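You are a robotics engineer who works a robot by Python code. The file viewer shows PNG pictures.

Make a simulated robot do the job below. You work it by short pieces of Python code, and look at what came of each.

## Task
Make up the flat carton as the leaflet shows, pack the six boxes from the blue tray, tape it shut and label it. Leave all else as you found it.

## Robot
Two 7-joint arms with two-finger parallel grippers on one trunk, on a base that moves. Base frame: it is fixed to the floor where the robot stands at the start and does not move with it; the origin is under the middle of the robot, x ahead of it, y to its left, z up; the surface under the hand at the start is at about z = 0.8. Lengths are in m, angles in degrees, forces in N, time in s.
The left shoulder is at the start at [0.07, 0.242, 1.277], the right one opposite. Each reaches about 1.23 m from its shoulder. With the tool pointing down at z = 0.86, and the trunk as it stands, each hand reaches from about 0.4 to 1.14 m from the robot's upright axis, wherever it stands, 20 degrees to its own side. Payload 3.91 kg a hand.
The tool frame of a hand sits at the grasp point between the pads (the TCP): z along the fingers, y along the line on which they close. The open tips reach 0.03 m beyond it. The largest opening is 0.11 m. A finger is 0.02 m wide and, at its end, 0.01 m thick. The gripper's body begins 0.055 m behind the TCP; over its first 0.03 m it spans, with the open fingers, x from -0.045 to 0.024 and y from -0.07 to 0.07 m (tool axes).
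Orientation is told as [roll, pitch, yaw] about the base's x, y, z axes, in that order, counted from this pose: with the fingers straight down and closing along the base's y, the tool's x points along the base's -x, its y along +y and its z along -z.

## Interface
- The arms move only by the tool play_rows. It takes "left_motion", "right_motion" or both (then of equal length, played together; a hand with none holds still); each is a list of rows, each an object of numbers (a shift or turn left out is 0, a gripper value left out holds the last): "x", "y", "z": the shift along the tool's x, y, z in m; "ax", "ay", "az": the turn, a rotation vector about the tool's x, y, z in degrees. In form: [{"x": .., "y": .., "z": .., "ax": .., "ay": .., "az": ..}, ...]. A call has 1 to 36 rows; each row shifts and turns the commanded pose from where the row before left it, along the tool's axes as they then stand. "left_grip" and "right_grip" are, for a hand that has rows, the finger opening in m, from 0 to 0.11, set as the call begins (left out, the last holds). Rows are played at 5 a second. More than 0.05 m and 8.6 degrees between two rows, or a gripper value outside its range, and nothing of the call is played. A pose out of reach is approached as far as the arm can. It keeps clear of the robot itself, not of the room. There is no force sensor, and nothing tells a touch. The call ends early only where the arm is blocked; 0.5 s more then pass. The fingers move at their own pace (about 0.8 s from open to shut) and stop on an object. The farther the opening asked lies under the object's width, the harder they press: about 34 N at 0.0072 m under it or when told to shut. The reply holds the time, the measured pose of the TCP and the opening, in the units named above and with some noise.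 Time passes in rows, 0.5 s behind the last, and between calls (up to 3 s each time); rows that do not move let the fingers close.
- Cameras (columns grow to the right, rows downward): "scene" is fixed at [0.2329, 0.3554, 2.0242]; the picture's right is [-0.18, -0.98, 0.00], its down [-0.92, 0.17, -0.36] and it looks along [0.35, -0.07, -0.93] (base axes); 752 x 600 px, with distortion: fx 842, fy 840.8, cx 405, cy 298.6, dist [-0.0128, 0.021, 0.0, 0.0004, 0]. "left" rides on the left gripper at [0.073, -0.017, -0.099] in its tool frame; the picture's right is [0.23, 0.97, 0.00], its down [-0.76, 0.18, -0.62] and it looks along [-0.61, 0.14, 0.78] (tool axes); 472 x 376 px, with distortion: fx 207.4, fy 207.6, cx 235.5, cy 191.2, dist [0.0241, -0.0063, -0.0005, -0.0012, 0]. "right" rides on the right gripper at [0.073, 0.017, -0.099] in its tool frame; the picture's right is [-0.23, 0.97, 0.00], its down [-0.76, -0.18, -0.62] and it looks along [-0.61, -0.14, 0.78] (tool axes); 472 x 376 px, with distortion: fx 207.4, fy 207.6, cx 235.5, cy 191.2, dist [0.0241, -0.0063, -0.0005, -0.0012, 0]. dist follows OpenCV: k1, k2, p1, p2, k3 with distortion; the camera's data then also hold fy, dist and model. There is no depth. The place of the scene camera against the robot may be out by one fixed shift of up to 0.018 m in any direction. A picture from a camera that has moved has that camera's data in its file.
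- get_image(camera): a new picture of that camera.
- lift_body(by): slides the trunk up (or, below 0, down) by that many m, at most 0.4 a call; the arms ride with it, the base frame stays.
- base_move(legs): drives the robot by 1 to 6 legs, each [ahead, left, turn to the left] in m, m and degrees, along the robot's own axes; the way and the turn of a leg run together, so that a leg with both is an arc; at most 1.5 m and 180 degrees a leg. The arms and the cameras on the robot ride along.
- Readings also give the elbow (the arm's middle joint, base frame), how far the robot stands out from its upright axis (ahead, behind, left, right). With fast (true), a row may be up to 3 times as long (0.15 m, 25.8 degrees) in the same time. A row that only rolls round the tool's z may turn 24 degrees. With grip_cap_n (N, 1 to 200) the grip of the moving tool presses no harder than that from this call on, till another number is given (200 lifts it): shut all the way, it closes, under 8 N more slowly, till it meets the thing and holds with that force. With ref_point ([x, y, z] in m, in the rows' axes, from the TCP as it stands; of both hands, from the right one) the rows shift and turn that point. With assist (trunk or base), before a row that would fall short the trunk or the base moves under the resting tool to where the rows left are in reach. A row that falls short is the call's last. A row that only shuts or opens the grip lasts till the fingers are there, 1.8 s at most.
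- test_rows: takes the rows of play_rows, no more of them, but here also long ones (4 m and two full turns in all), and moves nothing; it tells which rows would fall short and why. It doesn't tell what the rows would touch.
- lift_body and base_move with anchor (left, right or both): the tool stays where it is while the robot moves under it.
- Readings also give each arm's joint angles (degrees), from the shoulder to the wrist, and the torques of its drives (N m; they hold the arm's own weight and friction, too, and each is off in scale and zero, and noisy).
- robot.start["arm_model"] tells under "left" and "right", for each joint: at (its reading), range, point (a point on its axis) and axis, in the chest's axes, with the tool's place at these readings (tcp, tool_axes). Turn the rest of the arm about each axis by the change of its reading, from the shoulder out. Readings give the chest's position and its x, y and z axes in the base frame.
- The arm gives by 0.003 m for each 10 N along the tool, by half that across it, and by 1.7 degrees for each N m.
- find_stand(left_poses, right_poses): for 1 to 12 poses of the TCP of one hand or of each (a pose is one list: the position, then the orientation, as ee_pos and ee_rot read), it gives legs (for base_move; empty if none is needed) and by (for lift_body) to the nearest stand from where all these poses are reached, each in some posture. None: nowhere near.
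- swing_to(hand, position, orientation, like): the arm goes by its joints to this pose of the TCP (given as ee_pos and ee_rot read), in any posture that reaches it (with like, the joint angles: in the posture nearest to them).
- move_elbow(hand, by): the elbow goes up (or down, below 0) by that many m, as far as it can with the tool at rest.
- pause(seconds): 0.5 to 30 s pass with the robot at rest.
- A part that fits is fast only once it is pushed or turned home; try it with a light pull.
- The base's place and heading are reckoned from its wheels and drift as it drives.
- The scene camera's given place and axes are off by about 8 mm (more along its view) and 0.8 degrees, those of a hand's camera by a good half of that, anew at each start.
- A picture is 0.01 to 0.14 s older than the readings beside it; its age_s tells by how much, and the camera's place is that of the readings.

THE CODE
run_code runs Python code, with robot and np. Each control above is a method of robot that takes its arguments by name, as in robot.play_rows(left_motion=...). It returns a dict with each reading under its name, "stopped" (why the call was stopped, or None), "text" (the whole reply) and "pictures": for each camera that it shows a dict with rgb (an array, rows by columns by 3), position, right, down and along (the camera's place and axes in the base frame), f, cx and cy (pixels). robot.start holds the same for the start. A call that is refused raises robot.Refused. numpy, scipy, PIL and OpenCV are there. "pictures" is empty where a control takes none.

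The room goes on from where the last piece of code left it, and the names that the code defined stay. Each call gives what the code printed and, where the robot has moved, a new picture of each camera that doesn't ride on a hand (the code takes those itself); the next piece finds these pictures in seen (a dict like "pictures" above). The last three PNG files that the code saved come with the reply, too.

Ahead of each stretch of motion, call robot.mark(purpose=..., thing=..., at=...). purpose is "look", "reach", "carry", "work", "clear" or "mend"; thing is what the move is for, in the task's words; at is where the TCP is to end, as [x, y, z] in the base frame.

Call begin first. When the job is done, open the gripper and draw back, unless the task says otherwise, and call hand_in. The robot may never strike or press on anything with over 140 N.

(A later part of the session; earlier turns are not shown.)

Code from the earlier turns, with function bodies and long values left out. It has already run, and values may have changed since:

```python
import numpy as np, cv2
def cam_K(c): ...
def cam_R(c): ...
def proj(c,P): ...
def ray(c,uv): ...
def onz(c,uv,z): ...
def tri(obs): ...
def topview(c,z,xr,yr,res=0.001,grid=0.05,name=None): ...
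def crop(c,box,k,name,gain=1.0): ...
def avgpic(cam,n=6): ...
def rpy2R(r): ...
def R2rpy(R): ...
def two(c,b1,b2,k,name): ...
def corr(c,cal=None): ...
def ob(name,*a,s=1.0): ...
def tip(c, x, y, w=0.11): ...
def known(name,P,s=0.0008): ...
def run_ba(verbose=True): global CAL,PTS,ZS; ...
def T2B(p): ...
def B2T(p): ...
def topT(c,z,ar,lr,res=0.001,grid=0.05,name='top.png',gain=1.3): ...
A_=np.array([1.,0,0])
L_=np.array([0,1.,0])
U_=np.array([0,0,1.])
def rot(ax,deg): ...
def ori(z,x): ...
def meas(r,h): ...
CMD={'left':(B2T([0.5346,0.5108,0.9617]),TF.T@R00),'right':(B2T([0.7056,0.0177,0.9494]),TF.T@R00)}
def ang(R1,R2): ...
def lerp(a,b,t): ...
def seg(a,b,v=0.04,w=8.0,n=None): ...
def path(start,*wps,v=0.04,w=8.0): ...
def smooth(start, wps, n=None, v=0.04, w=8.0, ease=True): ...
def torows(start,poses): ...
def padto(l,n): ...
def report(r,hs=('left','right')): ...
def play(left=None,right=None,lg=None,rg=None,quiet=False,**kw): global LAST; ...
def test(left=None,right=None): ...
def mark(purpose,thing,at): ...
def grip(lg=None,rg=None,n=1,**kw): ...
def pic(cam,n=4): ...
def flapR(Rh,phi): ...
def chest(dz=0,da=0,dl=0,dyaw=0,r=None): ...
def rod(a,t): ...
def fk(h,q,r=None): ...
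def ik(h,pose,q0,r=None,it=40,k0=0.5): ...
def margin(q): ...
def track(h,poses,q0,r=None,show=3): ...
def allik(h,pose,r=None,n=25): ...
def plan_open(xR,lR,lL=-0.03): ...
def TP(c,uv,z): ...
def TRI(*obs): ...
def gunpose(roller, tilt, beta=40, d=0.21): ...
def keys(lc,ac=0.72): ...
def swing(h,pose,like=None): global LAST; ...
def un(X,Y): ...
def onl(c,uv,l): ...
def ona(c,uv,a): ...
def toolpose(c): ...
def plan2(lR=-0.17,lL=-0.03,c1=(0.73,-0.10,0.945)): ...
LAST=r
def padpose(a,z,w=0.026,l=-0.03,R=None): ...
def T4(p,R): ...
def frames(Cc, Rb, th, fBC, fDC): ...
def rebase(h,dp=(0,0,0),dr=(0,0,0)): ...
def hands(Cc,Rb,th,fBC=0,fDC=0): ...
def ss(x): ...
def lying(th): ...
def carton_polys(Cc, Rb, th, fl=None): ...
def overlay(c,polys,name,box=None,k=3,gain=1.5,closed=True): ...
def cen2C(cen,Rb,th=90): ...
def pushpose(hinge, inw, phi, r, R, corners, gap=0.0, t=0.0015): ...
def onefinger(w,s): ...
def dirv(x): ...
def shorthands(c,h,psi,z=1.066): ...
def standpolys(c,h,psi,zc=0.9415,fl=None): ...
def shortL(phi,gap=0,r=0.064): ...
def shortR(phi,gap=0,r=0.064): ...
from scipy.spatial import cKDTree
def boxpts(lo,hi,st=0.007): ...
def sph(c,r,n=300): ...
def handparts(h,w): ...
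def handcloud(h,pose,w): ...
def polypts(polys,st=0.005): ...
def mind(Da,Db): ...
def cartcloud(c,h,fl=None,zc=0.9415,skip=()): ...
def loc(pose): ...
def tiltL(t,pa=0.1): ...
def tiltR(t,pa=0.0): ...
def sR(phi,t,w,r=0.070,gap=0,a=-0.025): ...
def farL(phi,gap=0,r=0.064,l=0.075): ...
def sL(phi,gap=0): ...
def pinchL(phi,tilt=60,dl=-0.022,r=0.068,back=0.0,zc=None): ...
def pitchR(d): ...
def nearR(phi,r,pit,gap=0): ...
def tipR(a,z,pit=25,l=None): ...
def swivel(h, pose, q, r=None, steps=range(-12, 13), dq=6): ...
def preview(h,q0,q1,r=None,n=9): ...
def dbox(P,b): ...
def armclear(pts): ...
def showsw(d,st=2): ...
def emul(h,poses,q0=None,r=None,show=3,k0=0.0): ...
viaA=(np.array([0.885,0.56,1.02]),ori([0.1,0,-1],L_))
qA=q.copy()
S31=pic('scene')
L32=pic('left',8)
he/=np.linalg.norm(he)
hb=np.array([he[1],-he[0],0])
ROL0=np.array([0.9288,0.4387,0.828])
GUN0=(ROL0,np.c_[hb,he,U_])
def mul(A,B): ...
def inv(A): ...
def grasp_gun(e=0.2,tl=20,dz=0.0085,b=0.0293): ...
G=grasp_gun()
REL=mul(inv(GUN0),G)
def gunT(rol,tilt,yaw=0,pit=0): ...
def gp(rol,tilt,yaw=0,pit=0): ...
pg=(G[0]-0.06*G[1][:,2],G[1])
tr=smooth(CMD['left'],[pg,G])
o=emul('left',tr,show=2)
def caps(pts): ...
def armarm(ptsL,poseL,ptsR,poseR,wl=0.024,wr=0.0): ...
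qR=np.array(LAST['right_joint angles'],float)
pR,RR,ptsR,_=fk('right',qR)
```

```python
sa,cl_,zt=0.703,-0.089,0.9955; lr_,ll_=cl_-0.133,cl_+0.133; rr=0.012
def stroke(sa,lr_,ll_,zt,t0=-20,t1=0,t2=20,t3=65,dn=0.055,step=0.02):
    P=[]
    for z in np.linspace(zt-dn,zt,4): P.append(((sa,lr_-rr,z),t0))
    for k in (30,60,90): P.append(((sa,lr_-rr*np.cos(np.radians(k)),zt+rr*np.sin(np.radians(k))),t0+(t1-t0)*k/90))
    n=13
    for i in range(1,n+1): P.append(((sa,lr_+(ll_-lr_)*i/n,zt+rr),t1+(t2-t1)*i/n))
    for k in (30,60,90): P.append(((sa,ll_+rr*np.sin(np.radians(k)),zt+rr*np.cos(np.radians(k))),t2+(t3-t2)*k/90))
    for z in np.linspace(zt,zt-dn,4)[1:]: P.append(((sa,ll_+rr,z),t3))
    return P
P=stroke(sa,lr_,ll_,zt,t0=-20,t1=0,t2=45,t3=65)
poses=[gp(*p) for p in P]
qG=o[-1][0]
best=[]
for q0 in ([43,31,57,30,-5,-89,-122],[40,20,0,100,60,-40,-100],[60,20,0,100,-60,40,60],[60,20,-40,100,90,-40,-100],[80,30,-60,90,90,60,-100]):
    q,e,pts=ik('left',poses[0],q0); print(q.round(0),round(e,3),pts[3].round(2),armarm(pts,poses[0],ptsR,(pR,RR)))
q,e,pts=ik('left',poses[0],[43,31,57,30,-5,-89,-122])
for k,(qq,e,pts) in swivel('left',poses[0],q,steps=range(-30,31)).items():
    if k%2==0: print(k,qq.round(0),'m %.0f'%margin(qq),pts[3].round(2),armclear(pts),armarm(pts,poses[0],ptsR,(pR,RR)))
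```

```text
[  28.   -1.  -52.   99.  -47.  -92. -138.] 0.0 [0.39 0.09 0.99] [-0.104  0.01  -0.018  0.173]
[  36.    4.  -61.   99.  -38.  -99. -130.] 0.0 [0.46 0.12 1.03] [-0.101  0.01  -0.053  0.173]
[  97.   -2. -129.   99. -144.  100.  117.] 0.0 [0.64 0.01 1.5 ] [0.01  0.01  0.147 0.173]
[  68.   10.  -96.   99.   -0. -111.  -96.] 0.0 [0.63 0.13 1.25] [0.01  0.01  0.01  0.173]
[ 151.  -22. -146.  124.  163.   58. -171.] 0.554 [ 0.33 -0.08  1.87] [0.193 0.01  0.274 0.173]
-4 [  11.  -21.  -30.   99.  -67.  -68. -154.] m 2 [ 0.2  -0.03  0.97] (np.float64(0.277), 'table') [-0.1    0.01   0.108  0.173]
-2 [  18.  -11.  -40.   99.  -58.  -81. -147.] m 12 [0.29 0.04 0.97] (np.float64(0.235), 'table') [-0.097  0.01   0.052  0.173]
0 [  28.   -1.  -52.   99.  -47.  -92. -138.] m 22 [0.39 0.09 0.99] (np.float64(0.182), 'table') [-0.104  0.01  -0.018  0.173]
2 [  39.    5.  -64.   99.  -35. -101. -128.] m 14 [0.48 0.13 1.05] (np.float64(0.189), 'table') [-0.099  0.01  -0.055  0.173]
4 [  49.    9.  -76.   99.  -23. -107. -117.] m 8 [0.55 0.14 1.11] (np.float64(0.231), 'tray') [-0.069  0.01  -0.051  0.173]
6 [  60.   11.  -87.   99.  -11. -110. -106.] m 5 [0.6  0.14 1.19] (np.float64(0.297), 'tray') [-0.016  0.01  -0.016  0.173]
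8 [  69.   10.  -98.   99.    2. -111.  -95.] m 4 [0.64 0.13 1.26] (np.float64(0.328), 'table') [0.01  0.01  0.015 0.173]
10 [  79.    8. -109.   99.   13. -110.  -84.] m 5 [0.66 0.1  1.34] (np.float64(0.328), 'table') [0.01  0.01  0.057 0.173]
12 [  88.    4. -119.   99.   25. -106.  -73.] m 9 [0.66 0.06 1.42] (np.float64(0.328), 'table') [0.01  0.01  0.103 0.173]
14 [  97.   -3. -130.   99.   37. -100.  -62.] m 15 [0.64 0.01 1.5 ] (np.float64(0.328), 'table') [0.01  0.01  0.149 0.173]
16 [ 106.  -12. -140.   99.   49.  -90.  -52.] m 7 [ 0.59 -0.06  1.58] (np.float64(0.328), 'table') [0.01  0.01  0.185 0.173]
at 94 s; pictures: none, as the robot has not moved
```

```python
swR=swivel('right',(pR,RR),qR)
import io,contextlib
def qemul(*a,**k):
    with contextlib.redirect_stdout(io.StringIO()): return emul(*a,**k)
for t0 in (-20,-10):
  P=stroke(sa,lr_,ll_,zt,t0=t0,t1=0,t2=45,t3=65); poses=[gp(*p) for p in P]
  q,e,pts=ik('left',poses[0],[43,31,57,30,-5,-89,-122]); sw=swivel('left',poses[0],q,steps=range(-30,31))
  for k in (8,10,12,14):
    if k not in sw: continue
    o2=qemul('left',poses,sw[k][0])
    for kr in (0,-6):
        D=np.array([armarm(x[2],ps,swR[kr][2],(pR,RR)) for x,ps in zip(o2[::2],poses[::2])])
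        print(t0,k,kr,'q0',sw[k][0].round(0),'armarm',D.min(0),'rack',min(armclear(x[2]) for x in o2),'margin %.0f'%min(margin(x[0]) for x in o2),'end elb',o2[-1][2][3].round(2))
P=stroke(sa,lr_,ll_,zt,t0=-15,t1=0,t2=45,t3=65); poses=[gp(*p) for p in P]
q,e,pts=ik('left',poses[0],[88,4,-119,99,25,-106,-73],k0=0)
o2=emul('left',poses,q,show=2)
for i in (12,19,25):
    print(i,P[i]); showsw(swivel('left',poses[i],o2[i][0],steps=range(-30,31)),3)
```

```text
.68 1.37]
-20 12 0 q0 [  88.    4. -119.   99.   25. -106.  -73.] armarm [0.01  0.01  0.058 0.02 ] rack (np.float64(-0.064), 'beam_hi') margin 6 end elb [0.43 0.66 1.39]
-20 12 -6 q0 [  88.    4. -119.   99.   25. -106.  -73.] armarm [0.058 0.053 0.058 0.02 ] rack (np.float64(-0.064), 'beam_hi') margin 6 end elb [0.43 0.66 1.39]
-20 14 0 q0 [  97.   -3. -130.   99.   37. -100.  -62.] armarm [0.01  0.01  0.058 0.02 ] rack (np.float64(-0.051), 'upright') margin 1 end elb [0.47 0.64 1.43]
-20 14 -6 q0 [  97.   -3. -130.   99.   37. -100.  -62.] armarm [0.058 0.053 0.058 0.02 ] rack (np.float64(-0.051), 'upright') margin 1 end elb [0.47 0.64 1.43]
-10 8 0 q0 [  70.   15.  -97.  105.    1. -109.  -86.] armarm [0.01  0.011 0.023 0.02 ] rack (np.float64(-0.065), 'beam_hi') margin 4 end elb [0.38 0.68 1.35]
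-10 8 -6 q0 [  70.   15.  -97.  105.    1. -109.  -86.] armarm [0.035 0.053 0.023 0.02 ] rack (np.float64(-0.065), 'beam_hi') margin 4 end elb [0.38 0.68 1.35]
-10 10 0 q0 [  80.   12. -109.  105.   13. -107.  -74.] armarm [0.01  0.011 0.058 0.02 ] rack (np.float64(-0.064), 'beam_hi') margin 6 end elb [0.41 0.68 1.37]
-10 10 -6 q0 [  80.   12. -109.  105.   13. -107.  -74.] armarm [0.058 0.053 0.058 0.02 ] rack (np.float64(-0.064), 'beam_hi') margin 6 end elb [0.41 0.68 1.37]
-10 12 0 q0 [  91.    8. -120.  105.   24. -103.  -62.] armarm [0.01  0.011 0.058 0.02 ] rack (np.float64(-0.061), 'beam_hi') margin 6 end elb [0.44 0.66 1.4 ]
-10 12 -6 q0 [  91.    8. -120.  105.   24. -103.  -62.] armarm [0.058 0.053 0.058 0.02 ] rack (np.float64(-0.061), 'beam_hi') margin 6 end elb [0.44 0.66 1.4 ]
-10 14 0 q0 [ 101.    0. -132.  105.   36.  -97.  -51.] armarm [0.01  0.011 0.058 0.02 ] rack (np.float64(-0.051), 'upright') margin 1 end elb [0.47 0.64 1.43]
-10 14 -6 q0 [ 101.    0. -132.  105.   36.  -97.  -51.] armarm [0.058 0.053 0.058 0.02 ] rack (np.float64(-0.051), 'upright') margin 1 end elb [0.47 0.64 1.43]
0 [  88.    6. -118.  102.   23. -105.  -69.] err 0.000 m 10 elb [0.66 0.09 1.42] (np.float64(0.337), 'table')
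2 [  90.    7. -116.  104.   25. -106.  -71.] err 0.000 m 9 elb [0.67 0.09 1.44] (np.float64(0.349), 'beam_hi')
4 [  92.   11. -114.  108.   24. -106.  -68.] err 0.000 m 9 elb [0.67 0.12 1.46] (np.float64(0.349), 'beam_hi')
6 [  92.   17. -113.  115.   20. -104.  -61.] err 0.000 m 11 elb [0.68 0.18 1.46] (np.float64(0.349), 'beam_hi')
8 [  91.   25. -114.  122.   15. -103.  -55.] err 0.000 m 12 elb [0.68 0.26 1.45] (np.float64(0.304), 'upright')
10 [  91.   33. -115.  128.   10.  -99.  -50.] err 0.000 m 16 elb [0.67 0.34 1.45] (np.float64(0.236), 'upright')
12 [  91.   42. -117.  132.    3.  -95.  -45.] err 0.000 m 12 elb [0.64 0.42 1.44] (np.float64(0.157), 'upright')
14 [  90.   52. -119.  136.   -4.  -89.  -41.] err 0.000 m 8 elb [0.6  0.5  1.44] (np.float64(0.068), 'upright')
16 [  89.   61. -121.  138.  -11.  -81.  -35.] err 0.000 m 6 elb [0.54 0.57 1.43] (np.float64(-0.019), 'upright')
18 [  87.   71. -122.  138.  -19.  -72.  -28.] err 0.000 m 6 elb [0.48 0.63 1.43] (np.float64(-0.046), 'upright')
20 [  84.   78. -123.  136.  -30.  -63.  -15.] err 0.000 m 8 elb [0.42 0.67 1.42] (np.float64(-0.042), 'beam_hi')
22 [  78.   80. -124.  131.  -44.  -60.    8.] err 0.000 m 13 elb [0.4  0.68 1.41] (np.float64(-0.063), 'beam_hi')
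24 [  75.   77. -125.  128.  -47.  -62.   11.] err 0.000 m 16 elb [0.42 0.67 1.4 ] (np.float64(-0.058), 'beam_hi')
25 [  74.   76. -126.  126.  -49.  -64.   13.] err 0.000 m 18 elb [0.43 0.67 1.39] (np.float64(-0.064), 'beam_hi')
left min clearance (np.float64(-0.064), 'beam_hi') at 25 min margin 6 max err 0.000
12 ((0.703, -0.09923076923076923, 1.0075), 20.76923076923077)
-21 [   2.  -14.  -10.  132.  -25.  -64. -154.] m 9 elb [0.15 0.06 0.94] (np.float64(0.305), 'table')
-18 [   6.    3.  -19.  132.  -26.  -72. -136.] m 12 elb [0.23 0.2  0.92] (np.float64(0.258), 'table')
-15 [  14.   19.  -30.  132.  -23.  -80. -117.] m 12 elb [0.33 0.32 0.96] (np.float64(0.204), 'table')
-12 [ 26.  33. -45. 132. -18. -87. -99.] m 12 elb [0.44 0.41 1.05] (np.float64(0.148), 'upright')
-9 [ 42.  42. -63. 132. -13. -91. -84.] m 12 elb [0.52 0.45 1.15] (np.float64(0.097), 'upright')
-6 [ 58.  46. -81. 132.  -8. -94. -71.] m 12 elb [0.57 0.46 1.25] (np.float64(0.09), 'upright')
-3 [ 74.  46. -99. 132.  -2. -95. -59.] m 12 elb [0.61 0.45 1.34] (np.float64(0.114), 'beam_hi')
0 [  91.   42. -117.  132.    3.  -95.  -45.] m 12 elb [0.64 0.42 1.44] (np.float64(0.157), 'upright')
3 [ 106.   33. -135.  132.   10.  -93.  -29.] m 12 elb [0.65 0.35 1.56] (np.float64(0.224), 'upright')
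19 ((0.703, 0.04400000000000001, 1.0075), 45.0)
-30 [  -8.    4.   13.  137.   14.  -55. -139.] m 7 elb [0.12 0.27 0.92] (np.float64(0.281), 'tray')
-27 [ -10.   17.    7.  137.    8.  -52. -121.] m 7 elb [0.13 0.39 0.94] (np.float64(0.165), 'beam_lo')
-24 [ -11.   31.    1.  137.    1.  -51. -103.] m 7 elb [0.17 0.49 0.99] (np.float64(0.068), 'beam_lo')
-21 [-10.  44.  -6. 137.  -6. -52. -85.] m 7 elb [0.21 0.58 1.06] (np.float64(0.048), 'rolls')
-18 [ -6.  57. -17. 137. -13. -54. -66.] m 7 elb [0.27 0.64 1.15] (np.float64(0.05), 'rolls')
-15 [  6.  69. -33. 137. -18. -58. -51.] m 7 elb [0.33 0.67 1.25] (np.float64(-0.027), 'beam_hi')
-12 [ 21.  74. -51. 137. -20. -60. -42.] m 7 elb [0.36 0.68 1.3 ] (np.float64(-0.063), 'beam_hi')
-9 [ 37.  76. -69. 137. -21. -62. -37.] m 7 elb [0.39 0.68 1.34] (np.float64(-0.065), 'beam_hi')
-6 [ 54.  77. -87. 137. -22. -64. -33.] m 7 elb [0.41 0.68 1.37] (np.float64(-0.065), 'beam_hi')
-3 [  70.   77. -105.  137.  -22.  -65.  -29.] m 7 elb [0.42 0.67 1.39] (np.float64(-0.051), 'beam_hi')
0 [  87.   75. -123.  137.  -23.  -67.  -24.] m 7 elb [0.44 0.66 1.43] (np.float64(-0.025), 'beam_hi')
3 [ 102.   71. -141.  137.  -23.  -70.  -17.] m 6 elb [0.47 0.64 1.47] (np.float64(-0.04), 'upright')
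25 ((0.703, 0.05600000000000001, np.float64(0.9405)), 65)
-30 [-22.  27.   7. 126.   5. -23. -90.] m 18 elb [0.07 0.5  1.  ] (np.float64(0.067), 'beam_lo')
-27 [-23.  34.   3. 126.  -9. -23. -72.] m 18 elb [0.09 0.54 1.03] (np.float64(0.046), 'beam_lo')
-24 [-23.  41.  -1. 126. -22. -25. -54.] m 18 elb [0.12 0.59 1.07] (np.float64(0.039), 'rolls')
-21 [-22.  50.  -7. 126. -34. -30. -36.] m 18 elb [0.16 0.63 1.12] (np.float64(0.022), 'rolls')
-18 [-17.  62. -19. 126. -44. -38. -17.] m 18 elb [0.23 0.68 1.19] (np.float64(0.011), 'beam_hi')
-15 [ -5.  71. -36. 126. -48. -46.  -6.] m 18 elb [0.29 0.69 1.26] (np.float64(-0.041), 'beam_hi')
-12 [ 10.  76. -54. 126. -49. -51.  -0.] m 18 elb [0.33 0.69 1.3 ] (np.float64(-0.065), 'beam_hi')
-9 [ 26.  77. -72. 126. -49. -55.   3.] m 18 elb [0.36 0.69 1.33] (np.float64(-0.065), 'beam_hi')
-6 [ 42.  78. -90. 126. -49. -57.   6.] m 18 elb [0.38 0.68 1.35] (np.float64(-0.065), 'beam_hi')
-3 [  58.   77. -108.  126.  -49.  -60.    9.] m 18 elb [0.4  0.68 1.37] (np.float64(-0.065), 'beam_hi')
0 [  74.   76. -126.  126.  -49.  -64.   13.] m 18 elb [0.43 0.67 1.39] (np.float64(-0.064), 'beam_hi')
3 [  89.   71. -144.  126.  -48.  -68.   17.] m 3 elb [0.47 0.64 1.42] (np.float64(-0.037), 'upright')
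6 [  91.   70. -146.  126.  -48.  -69.   18.] m 1 elb [0.47 0.64 1.43] (np.float64(-0.043), 'upright')
9 [  91.   70. -146.  126.  -48.  -69.   18.] m 1 elb [0.47 0.64 1.43] (np.float64(-0.043), 'upright')
12 [  91.   70. -146.  126.  -48.  -69.   18.] m 1 elb [0.47 0.64 1.43] (np.float64(-0.043), 'upright')
15 [  91.   70. -146.  126.  -48.  -69.   18.] m 1 elb [0.47 0.64 1.43] (np.float64(-0.043), 'upright')
18 [  91.   70. -146.  126.  -48.  -69.   18.] m 1 elb [0.47 0.64 1.43] (np.float64(-0.043), 'upright')
21 [  91.   70. -146.  126.  -48.  -69.   18.] m 1 elb [0.47 0.64 1.43] (np.float64(-0.043), 'upright')
24 [  91.   70. -146.  126.  -48.  -69.   18.] m 1 elb [0.47 0.64 1.43] (np.float64(-0.043), 'upright')
27 [  91.   70. -146.  126.  -48.  -69.   18.] m 1 elb [0.47 0.64 1.43] (np.float64(-0.043), 'upright')
30 [  91.   70. -146.  126.  -48.  -69.   18.] m 1 elb [0.47 0.64 1.43] (np.float64(-0.043), 'upright')
at 94 s; pictures: none, as the robot has not moved
```

```python
print(LAST['text'])
def stand(da,dl,dyaw,dz=0): return chest(dz,da,dl,dyaw)
for (da,dl,dy) in ((0,-0.22,16.4),(0,-0.22,0),(-0.04,-0.22,8),(0,-0.18,16.4)):
    rs=stand(da,dl,dy)
    # right arm follows with anchor
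    q=qR.copy()
    for t in np.linspace(0,1,8)[1:]: q,e,ptsR2=ik('right',(pR,RR),q,stand(da*t,dl*t,dy*t),it=7,k0=0)
    print('STAND',da,dl,dy,'R q',q.round(0),ptsR2[3].round(2))
    sw2=swivel('right',(pR,RR),q,rs)
    P=stroke(sa,lr_,ll_,zt,t0=-15,t1=0,t2=45,t3=65); poses=[gp(*p) for p in P]
    ql,e,pts=ik('left',poses[0],[88,4,-119,99,25,-106,-73],rs,k0=0); sw=swivel('left',poses[0],ql,rs,steps=range(-30,31))
    for k in (-4,-2,0,2):
        if k not in sw: continue
        o2=qemul('left',poses,sw[k][0],rs)
        for kr in (0,-4):
            D=np.array([armarm(x[2],ps,sw2[kr][2],(pR,RR)) for x,ps in zip(o2[::2],poses[::2])])
            print(' ',k,kr,'q0',sw[k][0].round(0),sw[k][2][3].round(2),'armarm',D.min(0),'rack',min(armclear(x[2]) for x in o2)[0],'margin %.0f'%min(margin(x[0]) for x in o2),'err %.3f'%max(x[1] for x in o2),'end elb',o2[-1][2][3].round(2))
```

```text
time_s: 93.7
left_ee_pos: [0.6898, 0.7871, 1.0194]
left_ee_rot: [5.7, 0.1, -73.7]
left_gripper_width: 0.0109
left_joint angles: [33.3, 14.9, 46.5, 82.2, -12.1, -109.7, -125.7]
left_joint torques: [32.11, 22.42, -4.99, 15.18, -0.34, -0.37, -0.09]
left_elbow: [0.3763, 0.4065, 1.0428]
right_ee_pos: [0.6848, 0.1532, 1.0188]
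right_ee_rot: [0.0, 65.4, -163.7]
right_gripper_width: 0.0
right_joint angles: [51.0, 20.5, -90.0, 109.7, -14.0, -74.2, -96.6]
right_joint torques: [33.89, -2.49, 8.18, 11.31, 0.06, -0.09, 0.31]
right_elbow: [0.4744, -0.3953, 1.1301]
trunk travel left (down, up): [-0.902, 0.038]
robot x, y, heading: [-0.0046, 0.0015, 0.2]
stands out: [0.745, 0.27, 0.876, 0.463]
chest position: [0.0125, 0.0049, 1.4563]
chest axes: [[1.0, 0.0, -0.0085], [0.0, 1.0, -0.0029], [0.0085, 0.0029, 1.0]]
STAND 0 -0.22 16.4 R q [ 48.  13. -87. 103. -17. -89. -93.] [ 0.47 -0.54  1.1 ]
  -4 0 q0 [  70.   19. -102.  114.   -3. -101.  -93.] [0.56 0.16 1.27] armarm [-0.02  -0.02   0.025  0.02 ] rack 0.001 margin 11 err 0.000 end elb [0.18 0.54 1.34]
  -4 -4 q0 [  70.   19. -102.  114.   -3. -101.  -93.] [0.56 0.16 1.27] armarm [0.025 0.053 0.025 0.02 ] rack 0.001 margin 11 err 0.000 end elb [0.18 0.54 1.34]
  -2 0 q0 [  81.   15. -113.  114.    6. -101.  -81.] [0.6  0.13 1.36] armarm [-0.02  -0.02   0.058  0.02 ] rack 0.005 margin 11 err 0.000 end elb [0.2  0.54 1.37]
  -2 -4 q0 [  81.   15. -113.  114.    6. -101.  -81.] [0.6  0.13 1.36] armarm [0.058 0.053 0.058 0.02 ] rack 0.005 margin 11 err 0.000 end elb [0.2  0.54 1.37]
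  0 0 q0 [  91.   10. -123.  114.   15.  -99.  -69.] [0.61 0.09 1.45] armarm [-0.02  -0.02   0.058  0.02 ] rack 0.015 margin 11 err 0.000 end elb [0.22 0.54 1.39]
  0 -4 q0 [  91.   10. -123.  114.   15.  -99.  -69.] [0.61 0.09 1.45] armarm [0.058 0.053 0.058 0.02 ] rack 0.015 margin 11 err 0.000 end elb [0.22 0.54 1.39]
  2 0 q0 [ 101.    3. -133.  114.   23.  -95.  -57.] [0.61 0.02 1.53] armarm [-0.02  -0.02   0.058  0.02 ] rack 0.034 margin 6 err 0.000 end elb [0.25 0.53 1.42]
  2 -4 q0 [ 101.    3. -133.  114.   23.  -95.  -57.] [0.61 0.02 1.53] armarm [0.058 0.053 0.058 0.02 ] rack 0.034 margin 6 err 0.000 end elb [0.25 0.53 1.42]
STAND 0 -0.22 0 R q [ 49.  -2. -92.  95. -16. -82. -97.] [ 0.4  -0.53  1.1 ]
  -4 0 q0 [  71.   35. -103.  123.   -2. -108.  -87.] [0.64 0.14 1.3 ] armarm [-0.001 -0.001  0.038  0.02 ] rack 0.063 margin 4 err 0.000 end elb [0.27 0.52 1.45]
  -4 -4 q0 [  71.   35. -103.  123.   -2. -108.  -87.] [0.64 0.14 1.3 ] armarm [0.052 0.053 0.038 0.02 ] rack 0.063 margin 4 err 0.000 end elb [0.27 0.52 1.45]
  -2 0 q0 [  82.   32. -115.  123.    6. -107.  -76.] [0.66 0.11 1.38] armarm [-0.001 -0.001  0.058  0.02 ] rack 0.041 margin 4 err 0.000 end elb [0.25 0.52 1.43]
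  -2 -4 q0 [  82.   32. -115.  123.    6. -107.  -76.] [0.66 0.11 1.38] armarm [0.058 0.053 0.058 0.02 ] rack 0.041 margin 4 err 0.000 end elb [0.25 0.52 1.43]
  0 0 q0 [  93.   27. -127.  123.   15. -105.  -64.] [0.68 0.06 1.46] armarm [-0.001 -0.001  0.058  0.02 ] rack 0.024 margin 1 err 0.172 end elb [0.11 0.51 1.31]
  0 -4 q0 [  93.   27. -127.  123.   15. -105.  -64.] [0.68 0.06 1.46] armarm [0.058 0.053 0.058 0.02 ] rack 0.024 margin 1 err 0.172 end elb [0.11 0.51 1.31]
  2 0 q0 [ 102.   19. -138.  123.   24. -101.  -52.] [ 0.67 -0.01  1.54] armarm [-0.001 -0.001  0.059  0.02 ] rack 0.026 margin 1 err 0.155 end elb [0.04 0.45 1.18]
  2 -4 q0 [ 102.   19. -138.  123.   24. -101.  -52.] [ 0.67 -0.01  1.54] armarm [0.059 0.053 0.059 0.02 ] rack 0.026 margin 1 err 0.155 end elb [0.04 0.45 1.18]
STAND -0.04 -0.22 8 R q [ 50.   4. -88.  95. -15. -82. -95.] [ 0.41 -0.53  1.11]
  -4 0 q0 [  71.   28. -101.  115.   -2. -100.  -91.] [0.56 0.16 1.29] armarm [-0.009 -0.008  0.034  0.02 ] rack 0.028 margin 12 err 0.000 end elb [0.21 0.53 1.39]
  -4 -4 q0 [  71.   28. -101.  115.   -2. -100.  -91.] [0.56 0.16 1.29] armarm [0.034 0.053 0.034 0.02 ] rack 0.028 margin 12 err 0.000 end elb [0.21 0.53 1.39]
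  -2 0 q0 [  82.   25. -113.  115.    6. -100.  -80.] [0.59 0.13 1.37] armarm [-0.009 -0.008  0.058  0.02 ] rack 0.034 margin 12 err 0.000 end elb [0.22 0.53 1.41]
  -2 -4 q0 [  82.   25. -113.  115.    6. -100.  -80.] [0.59 0.13 1.37] armarm [0.058 0.053 0.058 0.02 ] rack 0.034 margin 12 err 0.000 end elb [0.22 0.53 1.41]
  0 0 q0 [  93.   19. -125.  115.   15.  -98.  -68.] [0.6  0.08 1.46] armarm [-0.009 -0.008  0.058  0.02 ] rack 0.039 margin 12 err 0.000 end elb [0.24 0.52 1.42]
  0 -4 q0 [  93.   19. -125.  115.   15.  -98.  -68.] [0.6  0.08 1.46] armarm [0.058 0.053 0.058 0.02 ] rack 0.039 margin 12 err 0.000 end elb [0.24 0.52 1.42]
  2 0 q0 [ 102.   12. -136.  115.   23.  -94.  -56.] [0.6  0.01 1.54] armarm [-0.009 -0.008  0.058  0.02 ] rack 0.045 margin 1 err 0.000 end elb [0.26 0.52 1.44]
  2 -4 q0 [ 102.   12. -136.  115.   23.  -94.  -56.] [0.6  0.01 1.54] armarm [0.058 0.053 0.058 0.02 ] rack 0.045 margin 1 err 0.000 end elb [0.26 0.52 1.44]
STAND 0 -0.18 16.4 R q [ 48.  17. -87. 106. -16. -89. -93.] [ 0.47 -0.54  1.11]
  -4 0 q0 [  70.   14. -101.  111.   -3. -102.  -94.] [0.57 0.16 1.26] armarm [-0.022 -0.022  0.021  0.02 ] rack -0.032 margin 11 err 0.000 end elb [0.18 0.57 1.32]
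  -4 -4 q0 [  70.   14. -101.  111.   -3. -102.  -94.] [0.57 0.16 1.26] armarm [0.021 0.053 0.021 0.02 ] rack -0.032 margin 11 err 0.000 end elb [0.18 0.57 1.32]
  -2 0 q0 [  80.   11. -111.  111.    7. -102.  -82.] [0.6  0.13 1.35] armarm [-0.022 -0.022  0.058  0.02 ] rack -0.031 margin 11 err 0.000 end elb [0.21 0.58 1.35]
  -2 -4 q0 [  80.   11. -111.  111.    7. -102.  -82.] [0.6  0.13 1.35] armarm [0.058 0.053 0.058 0.02 ] rack -0.031 margin 11 err 0.000 end elb [0.21 0.58 1.35]
  0 0 q0 [  90.    6. -122.  111.   16.  -99.  -70.] [0.61 0.09 1.44] armarm [-0.022 -0.022  0.058  0.02 ] rack -0.019 margin 11 err 0.000 end elb [0.24 0.57 1.38]
  0 -4 q0 [  90.    6. -122.  111.   16.  -99.  -70.] [0.61 0.09 1.44] armarm [0.058 0.053 0.058 0.02 ] rack -0.019 margin 11 err 0.000 end elb [0.24 0.57 1.38]
  2 0 q0 [ 100.   -1. -131.  111.   26.  -95.  -58.] [0.61 0.03 1.53] armarm [-0.022 -0.022  0.058  0.02 ] rack 0.007 margin 8 err 0.000 end elb [0.28 0.56 1.42]
  2 -4 q0 [ 100.   -1. -131.  111.   26.  -95.  -58.] [0.61 0.03 1.53] armarm [0.058 0.053 0.058 0.02 ] rack 0.007 margin 8 err 0.000 end elb [0.28 0.56 1.42]
at 94 s; pictures: none, as the robot has not moved
```

```python
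def togun(P): return ((np.array(P)-ROL0)@GUN0[1]).round(4)
print('plate A edge',togun(TP(L32,np.array([[257.5,47],[250,88],[241.5,122],[231.5,158]]),0.803)))
print('plate B',togun(TP(L32,np.array([[299.5,50.5],[296,70]]),0.803)))
print('plate A edge scene',togun(TP(S31,np.array([[31,354],[60,340],[90,325],[116,313],[132,308]]),0.803)))
print('blade',togun(TP(S31,np.array([[117,279.5],[122,281],[114,286]]),0.851)))
def bestik(h,pose,rs,seeds):
    res=[]
    for s in seeds:
        q,e,pts=ik(h,pose,s,rs)
        if e>0.002: continue
        for k,(qq,ee,pp) in swivel(h,pose,q,rs,steps=range(-20,21)).items():
            res.append((min(margin(qq)/300,armclear(pp)[0]),qq.round(0),pp[3].round(2),armclear(pp)))
    return max(res,key=lambda x:x[0]) if res else None
SL=[[30,20,0,90,0,-80,-100],[30,20,0,90,90,60,0],[30,30,-40,90,-60,-80,60]]; SR=[[51,20,-90,110,-14,-74,-96],[30,20,0,90,90,-70,0],[30,20,-40,90,-90,70,0]]
for (da,dl,dy) in ((0,-0.27,16.4),(0,-0.27,8)):
    rs=stand(da,dl,dy); q=qR.copy()
    for t in np.linspace(0,1,8)[1:]: q,e,ptsR2=ik('right',(pR,RR),q,stand(da*t,dl*t,dy*t),it=7,k0=0)
    print('STAND',da,dl,dy,'R q',q.round(0),ptsR2[3].round(2)); sw2=swivel('right',(pR,RR),q,rs)
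    P=stroke(sa,lr_,ll_,zt,t0=-15,t1=0,t2=45,t3=65); poses=[gp(*p) for p in P]
    ql,e,pts=ik('left',poses[0],[88,4,-119,99,25,-106,-73],rs,k0=0); sw=swivel('left',poses[0],ql,rs,steps=range(-30,31))
    for k in (-4,-2,0):
        o2=qemul('left',poses,sw[k][0],rs)
        for kr in (-4,):
            D=np.array([armarm(x[2],ps,sw2[kr][2],(pR,RR)) for x,ps in zip(o2[::2],poses[::2])])
            print(' ',k,kr,'q0',sw[k][0].round(0),sw[k][2][3].round(2),'armarm',D.min(0),'rack',min(armclear(x[2]) for x in o2)[0],'margin %.0f'%min(margin(x[0]) for x in o2),'err %.3f'%max(x[1] for x in o2),'end elb',o2[-1][2][3].round(2))
    for dz in (0,-0.2):
        rs=stand(da,dl,dy,dz)
        for nm,ps in (('white',((0.73,0.64,0.86),ori(-U_,-A_))),('purple',((0.62,0.56,0.86),ori(-U_,-A_))),('turnL',((0.703,0.075,0.94),ori(-L_,-A_)))):
            print('  dz',dz,nm,bestik('left',(np.array(ps[0]),ps[1]),rs,SL))
        print('  dz',dz,'turnR',bestik('right',(np.array((0.703,-0.252,0.94)),ori(L_,-A_)),rs,SR))
```

```text
plate A edge [[ 0.0188  0.1786 -0.025 ]
 [ 0.0151  0.1318 -0.025 ]
 [ 0.0079  0.0835 -0.025 ]
 [-0.0034  0.0199 -0.025 ]]
plate B [[ 0.0737  0.1786 -0.025 ]
 [ 0.0751  0.1571 -0.025 ]]
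plate A edge scene [[ 0.0151  0.1745 -0.025 ]
 [ 0.0101  0.129  -0.025 ]
 [ 0.0057  0.081  -0.025 ]
 [ 0.0004  0.0396 -0.025 ]
 [-0.0064  0.0157 -0.025 ]]
blade [[0.022  0.0091 0.023 ]
 [0.0157 0.0041 0.023 ]
 [0.0153 0.0176 0.023 ]]
STAND 0 -0.27 16.4 R q [ 48.   7. -87.  98. -17. -90. -93.] [ 0.48 -0.55  1.1 ]
  -4 -4 q0 [  71.   24. -103.  118.   -4.  -99.  -92.] [0.55 0.16 1.29] armarm [0.031 0.053 0.031 0.02 ] rack 0.049 margin 11 err 0.000 end elb [0.16 0.5  1.36]
  -2 -4 q0 [  82.   20. -115.  118.    4.  -99.  -81.] [0.58 0.13 1.37] armarm [0.058 0.053 0.058 0.02 ] rack 0.053 margin 11 err 0.000 end elb [0.18 0.5  1.39]
  0 -4 q0 [  92.   15. -125.  118.   13.  -98.  -69.] [0.6  0.08 1.46] armarm [0.058 0.053 0.058 0.02 ] rack 0.059 margin 11 err 0.000 end elb [0.2  0.5  1.41]
  dz 0 white (np.float64(0.095), array([ 64.,  26., 107.,  32., -81., -68., -63.]), array([0.49, 0.25, 1.24]), (np.float64(0.095), 'upright'))
  dz 0 purple (np.float64(0.045), array([ 19.,  24.,  39.,  69.,   5., -99., -43.]), array([0.26, 0.21, 1.01]), (np.float64(0.045), 'upright'))
  dz 0 turnL (np.float64(0.038), array([  12.,   19.,    7.,   76.,  107., -101.,    1.]), array([0.22, 0.16, 0.97]), (np.float64(0.038), 'tray'))
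  dz 0 turnR (np.float64(0.089), array([ 12.,   6., -15.,  85.,  98., -76.,   5.]), array([ 0.22, -0.56,  0.94]), (np.float64(0.089), 'table'))
  dz -0.2 white (np.float64(0.116), array([ 80.,  19., 102.,  54., -87., -77., -75.]), array([0.56, 0.18, 1.16]), (np.float64(0.116), 'upright'))
  dz -0.2 purple (np.float64(0.045), array([ 59.,   7.,  79.,  83., -57., -99., -84.]), array([0.53, 0.07, 0.99]), (np.float64(0.045), 'upright'))
  dz -0.2 turnL (np.float64(0.038), array([ 22.,  55., -30.,  94., 149., -70.,  -1.]), array([0.22, 0.41, 0.97]), (np.float64(0.038), 'tray'))
  dz -0.2 turnR (np.float64(0.089), array([ 31.,  32., -45., 103., 123., -46.,  16.]), array([ 0.34, -0.78,  0.87]), (np.float64(0.089), 'table'))
STAND 0 -0.27 8 R q [ 48.  -0. -89.  94. -17. -86. -95.] [ 0.44 -0.54  1.1 ]
  -4 -4 q0 [  72.   33. -104.  122.   -3. -103.  -89.] [0.59 0.15 1.3 ] armarm [0.043 0.053 0.043 0.02 ] rack 0.075 margin 7 err 0.000 end elb [0.22 0.49 1.43]
  -2 -4 q0 [  83.   29. -116.  122.    4. -103.  -78.] [0.62 0.12 1.38] armarm [0.058 0.053 0.058 0.02 ] rack 0.074 margin 7 err 0.000 end elb [0.22 0.49 1.43]
  0 -4 q0 [  93.   23. -128.  122.   12. -101.  -66.] [0.64 0.07 1.46] armarm [0.058 0.053 0.058 0.02 ] rack 0.063 margin 1 err 0.001 end elb [0.23 0.49 1.43]
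  dz 0 white (np.float64(0.105), array([ 61.,  33., 111.,  38., -78., -69., -69.]), array([0.53, 0.22, 1.24]), (np.float64(0.105), 'upright'))
  dz 0 purple (np.float64(0.045), array([  14.,   25.,   52.,   71.,    4., -100.,  -47.]), array([0.28, 0.19, 1.  ]), (np.float64(0.045), 'upright'))
  dz 0 turnL (np.float64(0.038), array([   5.,   22.,   17.,   80.,  110., -101.,    1.]), array([0.21, 0.16, 0.96]), (np.float64(0.038), 'tray'))
  dz 0 turnR (np.float64(0.089), array([ 18.,   7., -30.,  80., 104., -71.,   2.]), array([ 0.23, -0.6 ,  0.96]), (np.float64(0.089), 'table'))
  dz -0.2 white (np.float64(0.122), array([ 78.,  27., 103.,  58., -85., -78., -79.]), array([0.6 , 0.17, 1.15]), (np.float64(0.122), 'upright'))
  dz -0.2 purple (np.float64(0.045), array([  57.,   15.,   84.,   85.,  -57., -100.,  -87.]), array([0.56, 0.07, 0.98]), (np.float64(0.045), 'upright'))
  dz -0.2 turnL (np.float64(0.038), array([  3.,  58.,  -9.,  98., 148., -70.,  -1.]), array([0.22, 0.4 , 0.97]), (np.float64(0.038), 'tray'))
  dz -0.2 turnR (np.float64(0.089), array([ 38.,  25., -54.,  97., 125., -47.,  15.]), array([ 0.33, -0.77,  0.87]), (np.float64(0.089), 'table'))
at 94 s; pictures: none, as the robot has not moved
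```

```python
pg=(G[0]-0.055*G[1][:,2],G[1])
tr=smooth(CMD['left'],[pg])
r=play(tr,lg=0.06)
L33=pic('left',8)
crop(L33,(0,0,472,376),3,'a.png',1.4)
topT(L33,0.843,(0.85,1.05),(0.40,0.72),res=0.0003,grid=0.02,name='b.png')
```

```text
left p [0.9234 0.6602 0.8872] err mm [-2.   0.8 -1. ] rot err [-0.2  0.2 -0.1] w 0.0595 q [42.0, 29.1, 56.9, 41.7, -4.2, -98.4, -122.6] tq [33.72, 27.71, -5.33, 15.45, -0.24, -0.75, -0.15] elb [0.53 0.4  1.13]
t 95.3 stopped None chest [0.0125, 0.0054, 1.4578]
at 95 s; pictures: scene, a.png, b.png
```

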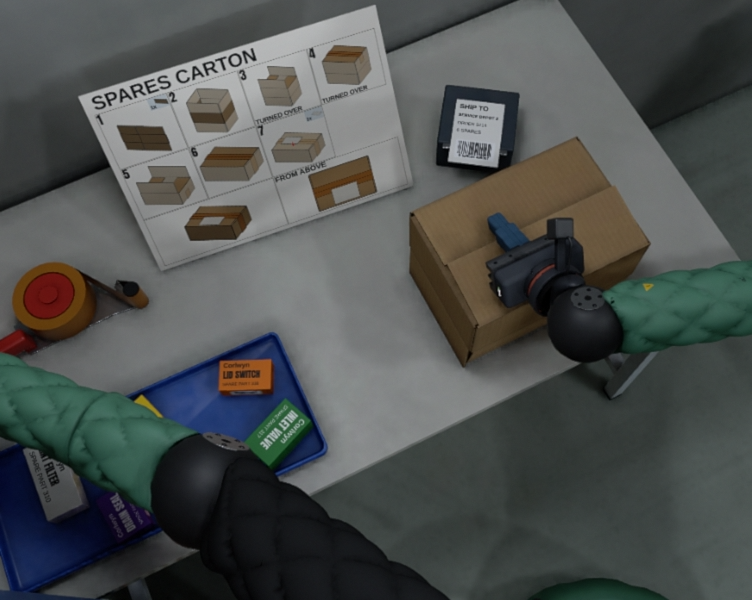

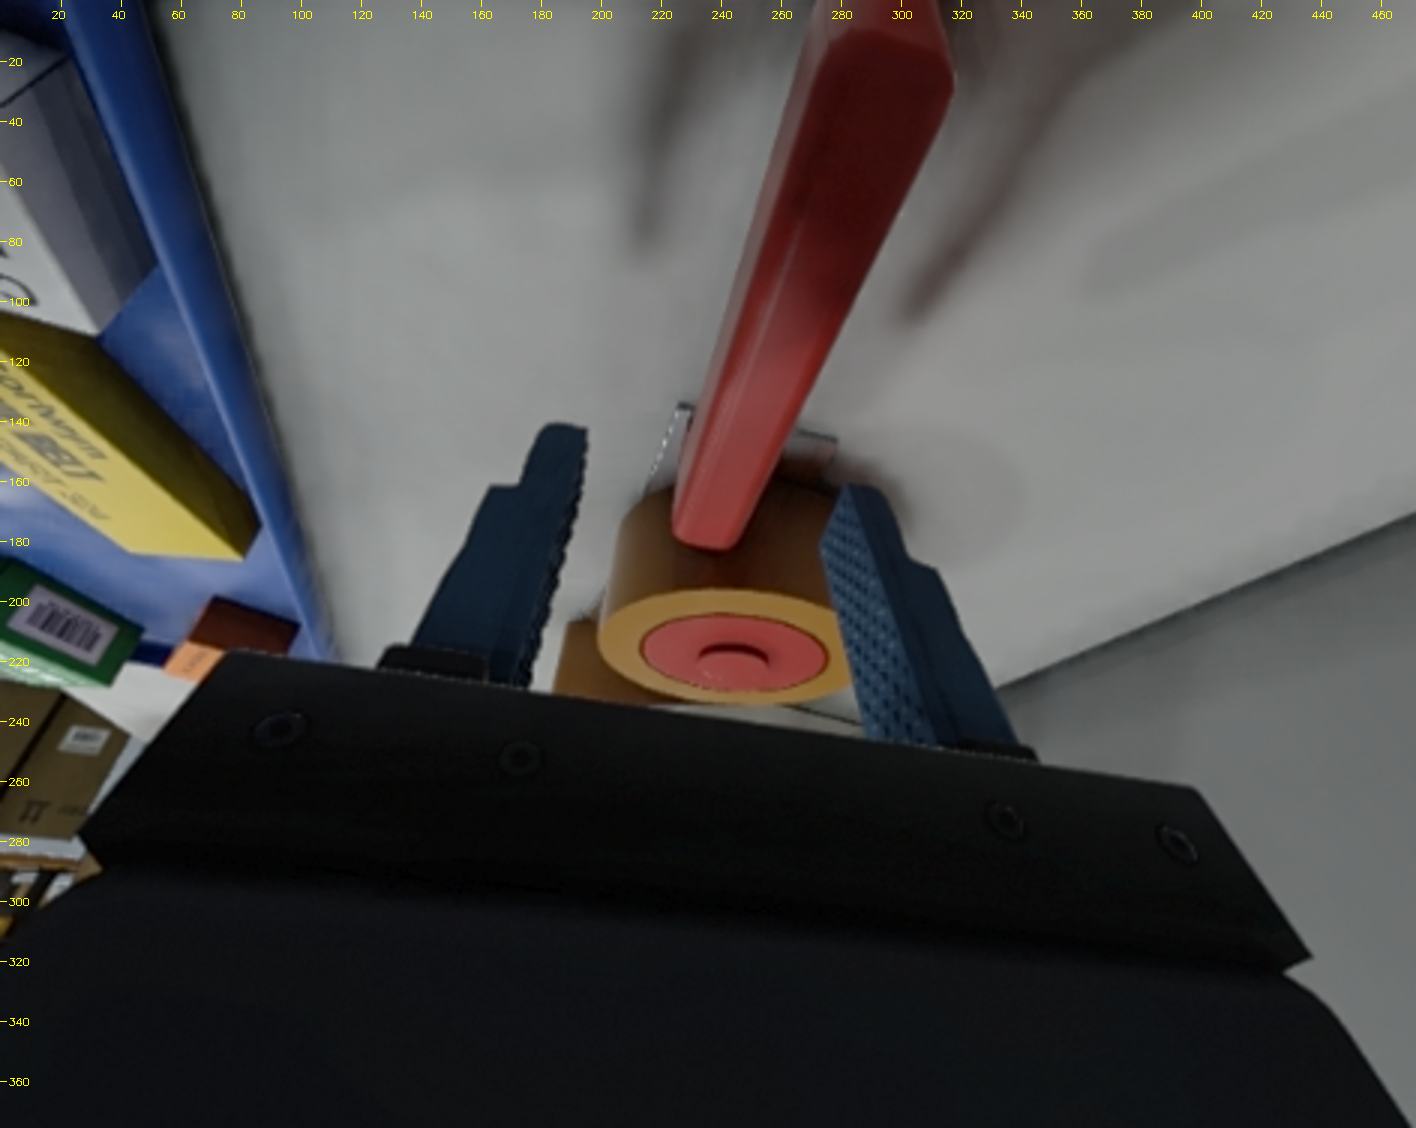

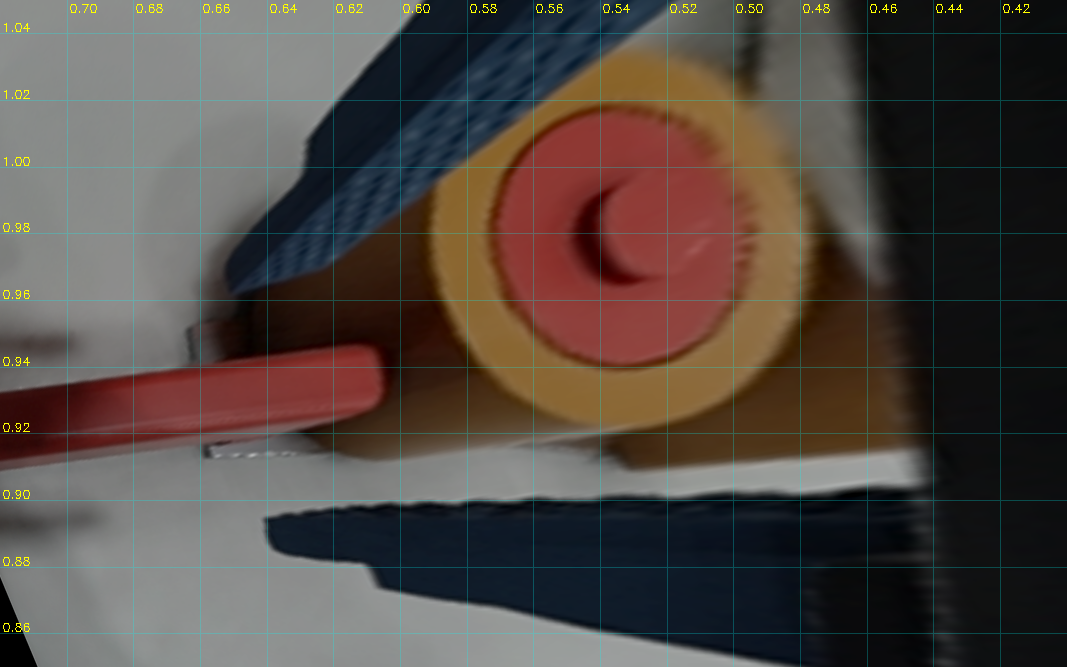

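```python
he=np.array([-0.137,0.99,0]); he/=np.linalg.norm(he); hb=np.array([he[1],-he[0],0])
ROL0=np.array([0.9295,0.4387,0.827]); GUN0=(ROL0,np.c_[hb,he,U_])
G=grasp_gun(e=0.2,tl=20,dz=0.0105,b=0.0295); print(G[0])
Gc=(G[0]+np.array([0.002,-0.0008,0.0008]),G[1])
r=play(seg(CMD['left'],Gc,n=3))
r=grip(lg=0.0)
GM=meas(r,'left'); REL=mul(inv(GUN0),GM); GUNHOME_CMD=CMD['left']; qG=np.array(r['left_joint angles'])
L34=pic('left',8); crop(L34,(0,0,472,376),3,'a.png',1.4)
```

```text
[0.93130602 0.64085585 0.8375    ]
left p [0.9327 0.6391 0.8391] err mm [-0.6 -0.9  0.8] rot err [-0.2  0.3 -0. ] w 0.0595 q [42.2, 29.6, 56.0, 34.8, -3.7, -92.2, -122.2] tq [34.55, 27.16, -4.05, 15.34, -0.12, -0.73, -0.15] elb [0.53 0.41 1.14]
t 97.2 stopped None chest [0.0127, 0.005, 1.4578]
left p [0.9328 0.6389 0.8393] err mm [-0.5 -1.2  1. ] rot err [0.3 0.3 0.1] w 0.0219 q [42.1, 29.4, 56.0, 35.1, -3.7, -92.2, -122.1] tq [33.77, 26.87, -3.81, 15.31, -0.04, -0.96, -0.19] elb [0.53 0.4  1.13]
t 98.0 stopped None chest [0.0127, 0.005, 1.4578]
at 98 s; pictures: scene, a.png
```

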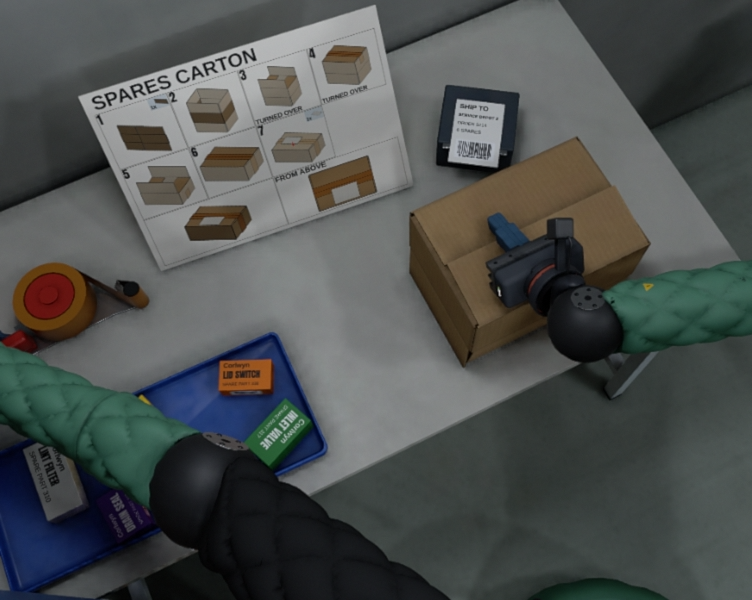

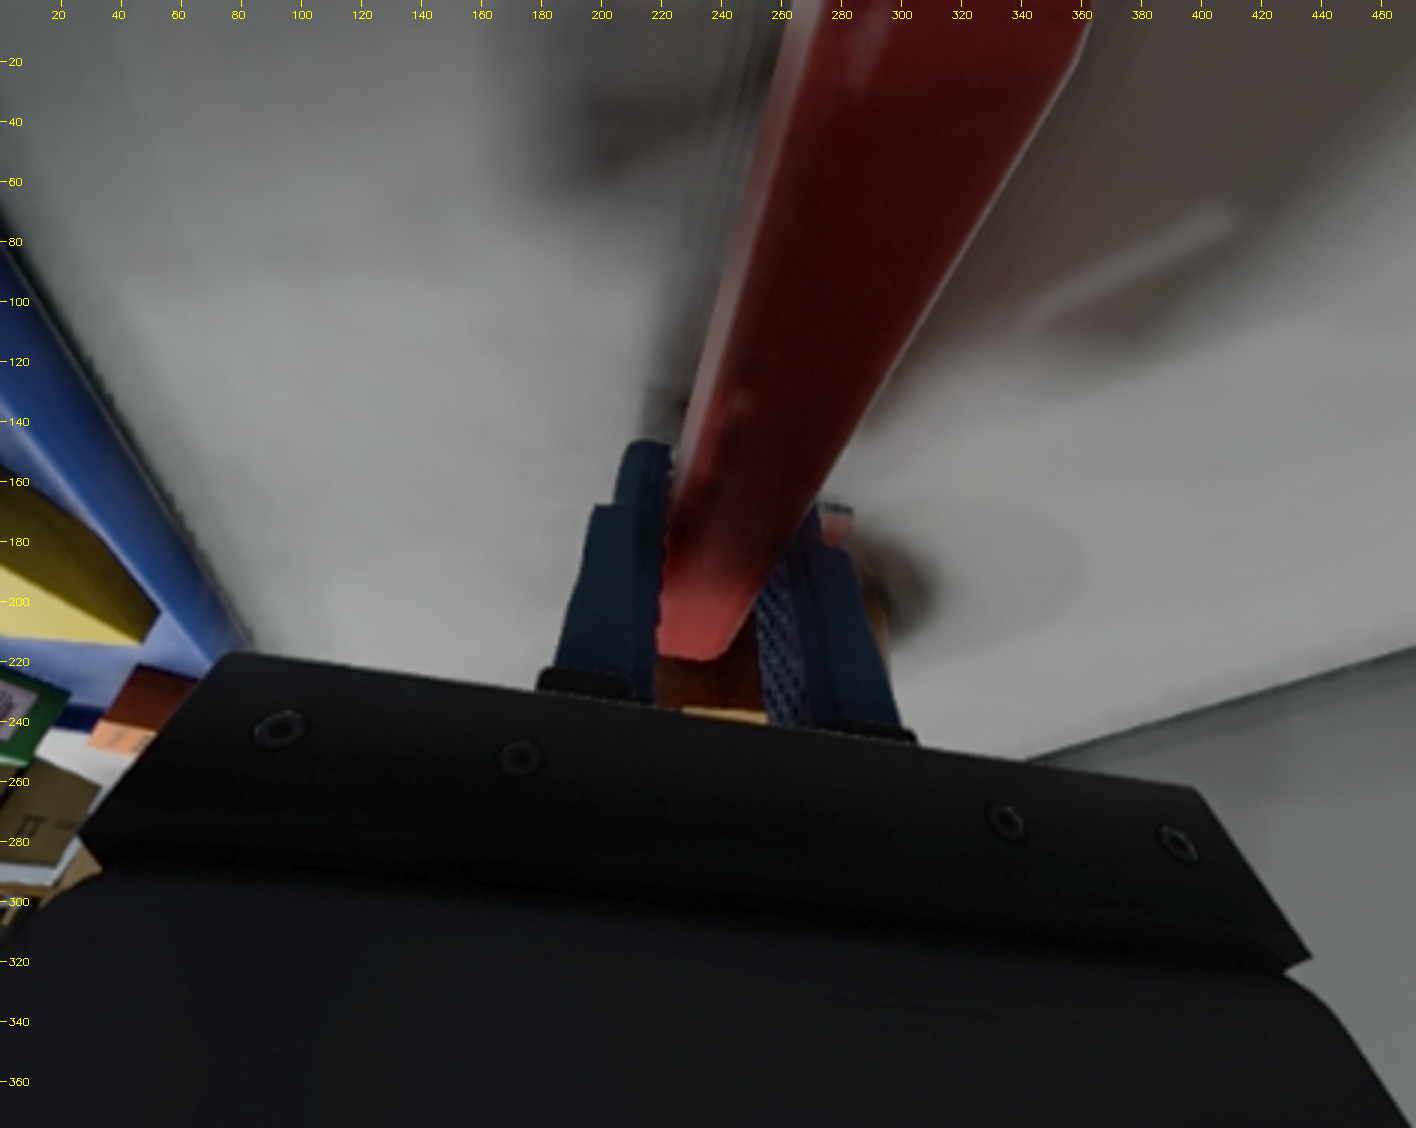

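```python
def cyl(c,r,n0,n1,k=24,m=7): return np.array([[c[0]+r*np.cos(t),c[1]+r*np.sin(t),n] for t in np.linspace(0,2*np.pi,k,endpoint=False) for n in np.linspace(n0,n1,m)])
GP={'roller':cyl((0,0),0.012,-0.026,0.025),'roll':cyl((0.060,0.104),0.055,-0.026,0.026,48),'handle':boxpts((0.0185,0.163,-0.016),(0.0405,0.29,0.016)),
    'blade':np.array([[0.022,0.009,n] for n in np.linspace(-.025,.025,7)]),'plate':np.array([[b,e,-0.0265] for b,e in np.linspace((-0.006,0.0),(0.017,0.178),20)]+[[b,0.178,-0.0265] for b in np.linspace(0.017,0.075,8)])}
def guncloud(tp): g=mul(tp,inv(REL)); return {k:v@g[1].T+g[0] for k,v in GP.items()}
def gp(rol,tilt,yaw=0,pit=0): return mul(gunT(rol,tilt,yaw,pit),REL)
c0=CMD['left']; up=gp((0.76,0.33,1.03),0,yaw=10)
w1=(c0[0]+np.array([-0.012,-0.004,0.045]),lerp(c0,up,0.04)[1]); w2=(np.array([0.85,0.54,1.08]),lerp(c0,up,0.5)[1])
tr=smooth(c0,[w1,w2,up],v=0.05,w=8.4); print(len(tr))
o=emul('left',tr,show=2)
for i,ps in enumerate(tr):
    gc=guncloud(ps); al=np.vstack(list(gc.values())); cl,rl=caps(o[i][2])
    print(i,'zmin %.3f'%al[:,2].min(),'roller',gc['roller'].mean(0).round(3),'amax %.3f'%al[:,0].max(),'arm %.3f'%(cKDTree(al).query(cl)[0]-rl).min())
_=test(tr)
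```

```text
16
0 [  41.   28.   55.   40.   -4.  -94. -124.] err 0.000 m 21 elb [0.52 0.39 1.12] (np.float64(0.108), 'upright')
2 [  34.   20.   52.   66.   -4.  -99. -132.] err 0.000 m 16 elb [0.49 0.33 1.06] (np.float64(0.131), 'upright')
4 [  29.   16.   48.   82.   -3.  -99. -140.] err 0.000 m 16 elb [0.45 0.3  1.02] (np.float64(0.14), 'upright')
6 [  24.   14.   44.   95.   -1.  -97. -147.] err 0.000 m 18 elb [0.41 0.29 0.99] (np.float64(0.145), 'upright')
8 [  19.   12.   40.  107.   -0.  -92. -153.] err 0.000 m 19 elb [0.36 0.28 0.97] (np.float64(0.162), 'upright')
10 [  13.    9.   34.  118.   -0.  -87. -158.] err 0.000 m 14 elb [0.31 0.27 0.95] (np.float64(0.191), 'tray')
12 [   8.    9.   28.  126.   -1.  -80. -163.] err 0.000 m 9 elb [0.27 0.28 0.94] (np.float64(0.218), 'tray')
14 [   4.    9.   21.  133.   -3.  -73. -168.] err 0.000 m 4 elb [0.24 0.29 0.93] (np.float64(0.245), 'tray')
15 [   3.   10.   19.  135.   -3.  -72. -169.] err 0.000 m 3 elb [0.23 0.29 0.93] (np.float64(0.251), 'tray')
left min clearance (np.float64(0.108), 'upright') at 0 min margin 3 max err 0.000
0 zmin 0.820 roller [0.916 0.438 0.847] amax 1.021 arm 0.122
1 zmin 0.840 roller [0.891 0.43  0.867] amax 1.005 arm 0.122
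2 zmin 0.848 roller [0.869 0.422 0.876] amax 0.990 arm 0.122
3 zmin 0.857 roller [0.848 0.418 0.885] amax 0.975 arm 0.122
4 zmin 0.866 roller [0.83  0.416 0.894] amax 0.961 arm 0.122
5 zmin 0.877 roller [0.814 0.416 0.904] amax 0.946 arm 0.122
6 zmin 0.889 roller [0.8   0.418 0.916] amax 0.932 arm 0.122
7 zmin 0.901 roller [0.789 0.42  0.927] amax 0.918 arm 0.122
8 zmin 0.910 roller [0.778 0.41  0.935] amax 0.902 arm 0.122
9 zmin 0.920 roller [0.77  0.398 0.943] amax 0.886 arm 0.122
10 zmin 0.931 roller [0.763 0.386 0.953] amax 0.871 arm 0.122
11 zmin 0.946 roller [0.759 0.374 0.965] amax 0.855 arm 0.122
12 zmin 0.963 roller [0.758 0.363 0.981] amax 0.840 arm 0.122
13 zmin 0.984 roller [0.758 0.35  0.999] amax 0.826 arm 0.122
14 zmin 1.007 roller [0.759 0.337 1.02 ] amax 0.812 arm 0.122
15 zmin 1.018 roller [0.76 0.33 1.03] amax 0.806 arm 0.122
every row is in reach
at 98 s; pictures: scene
```

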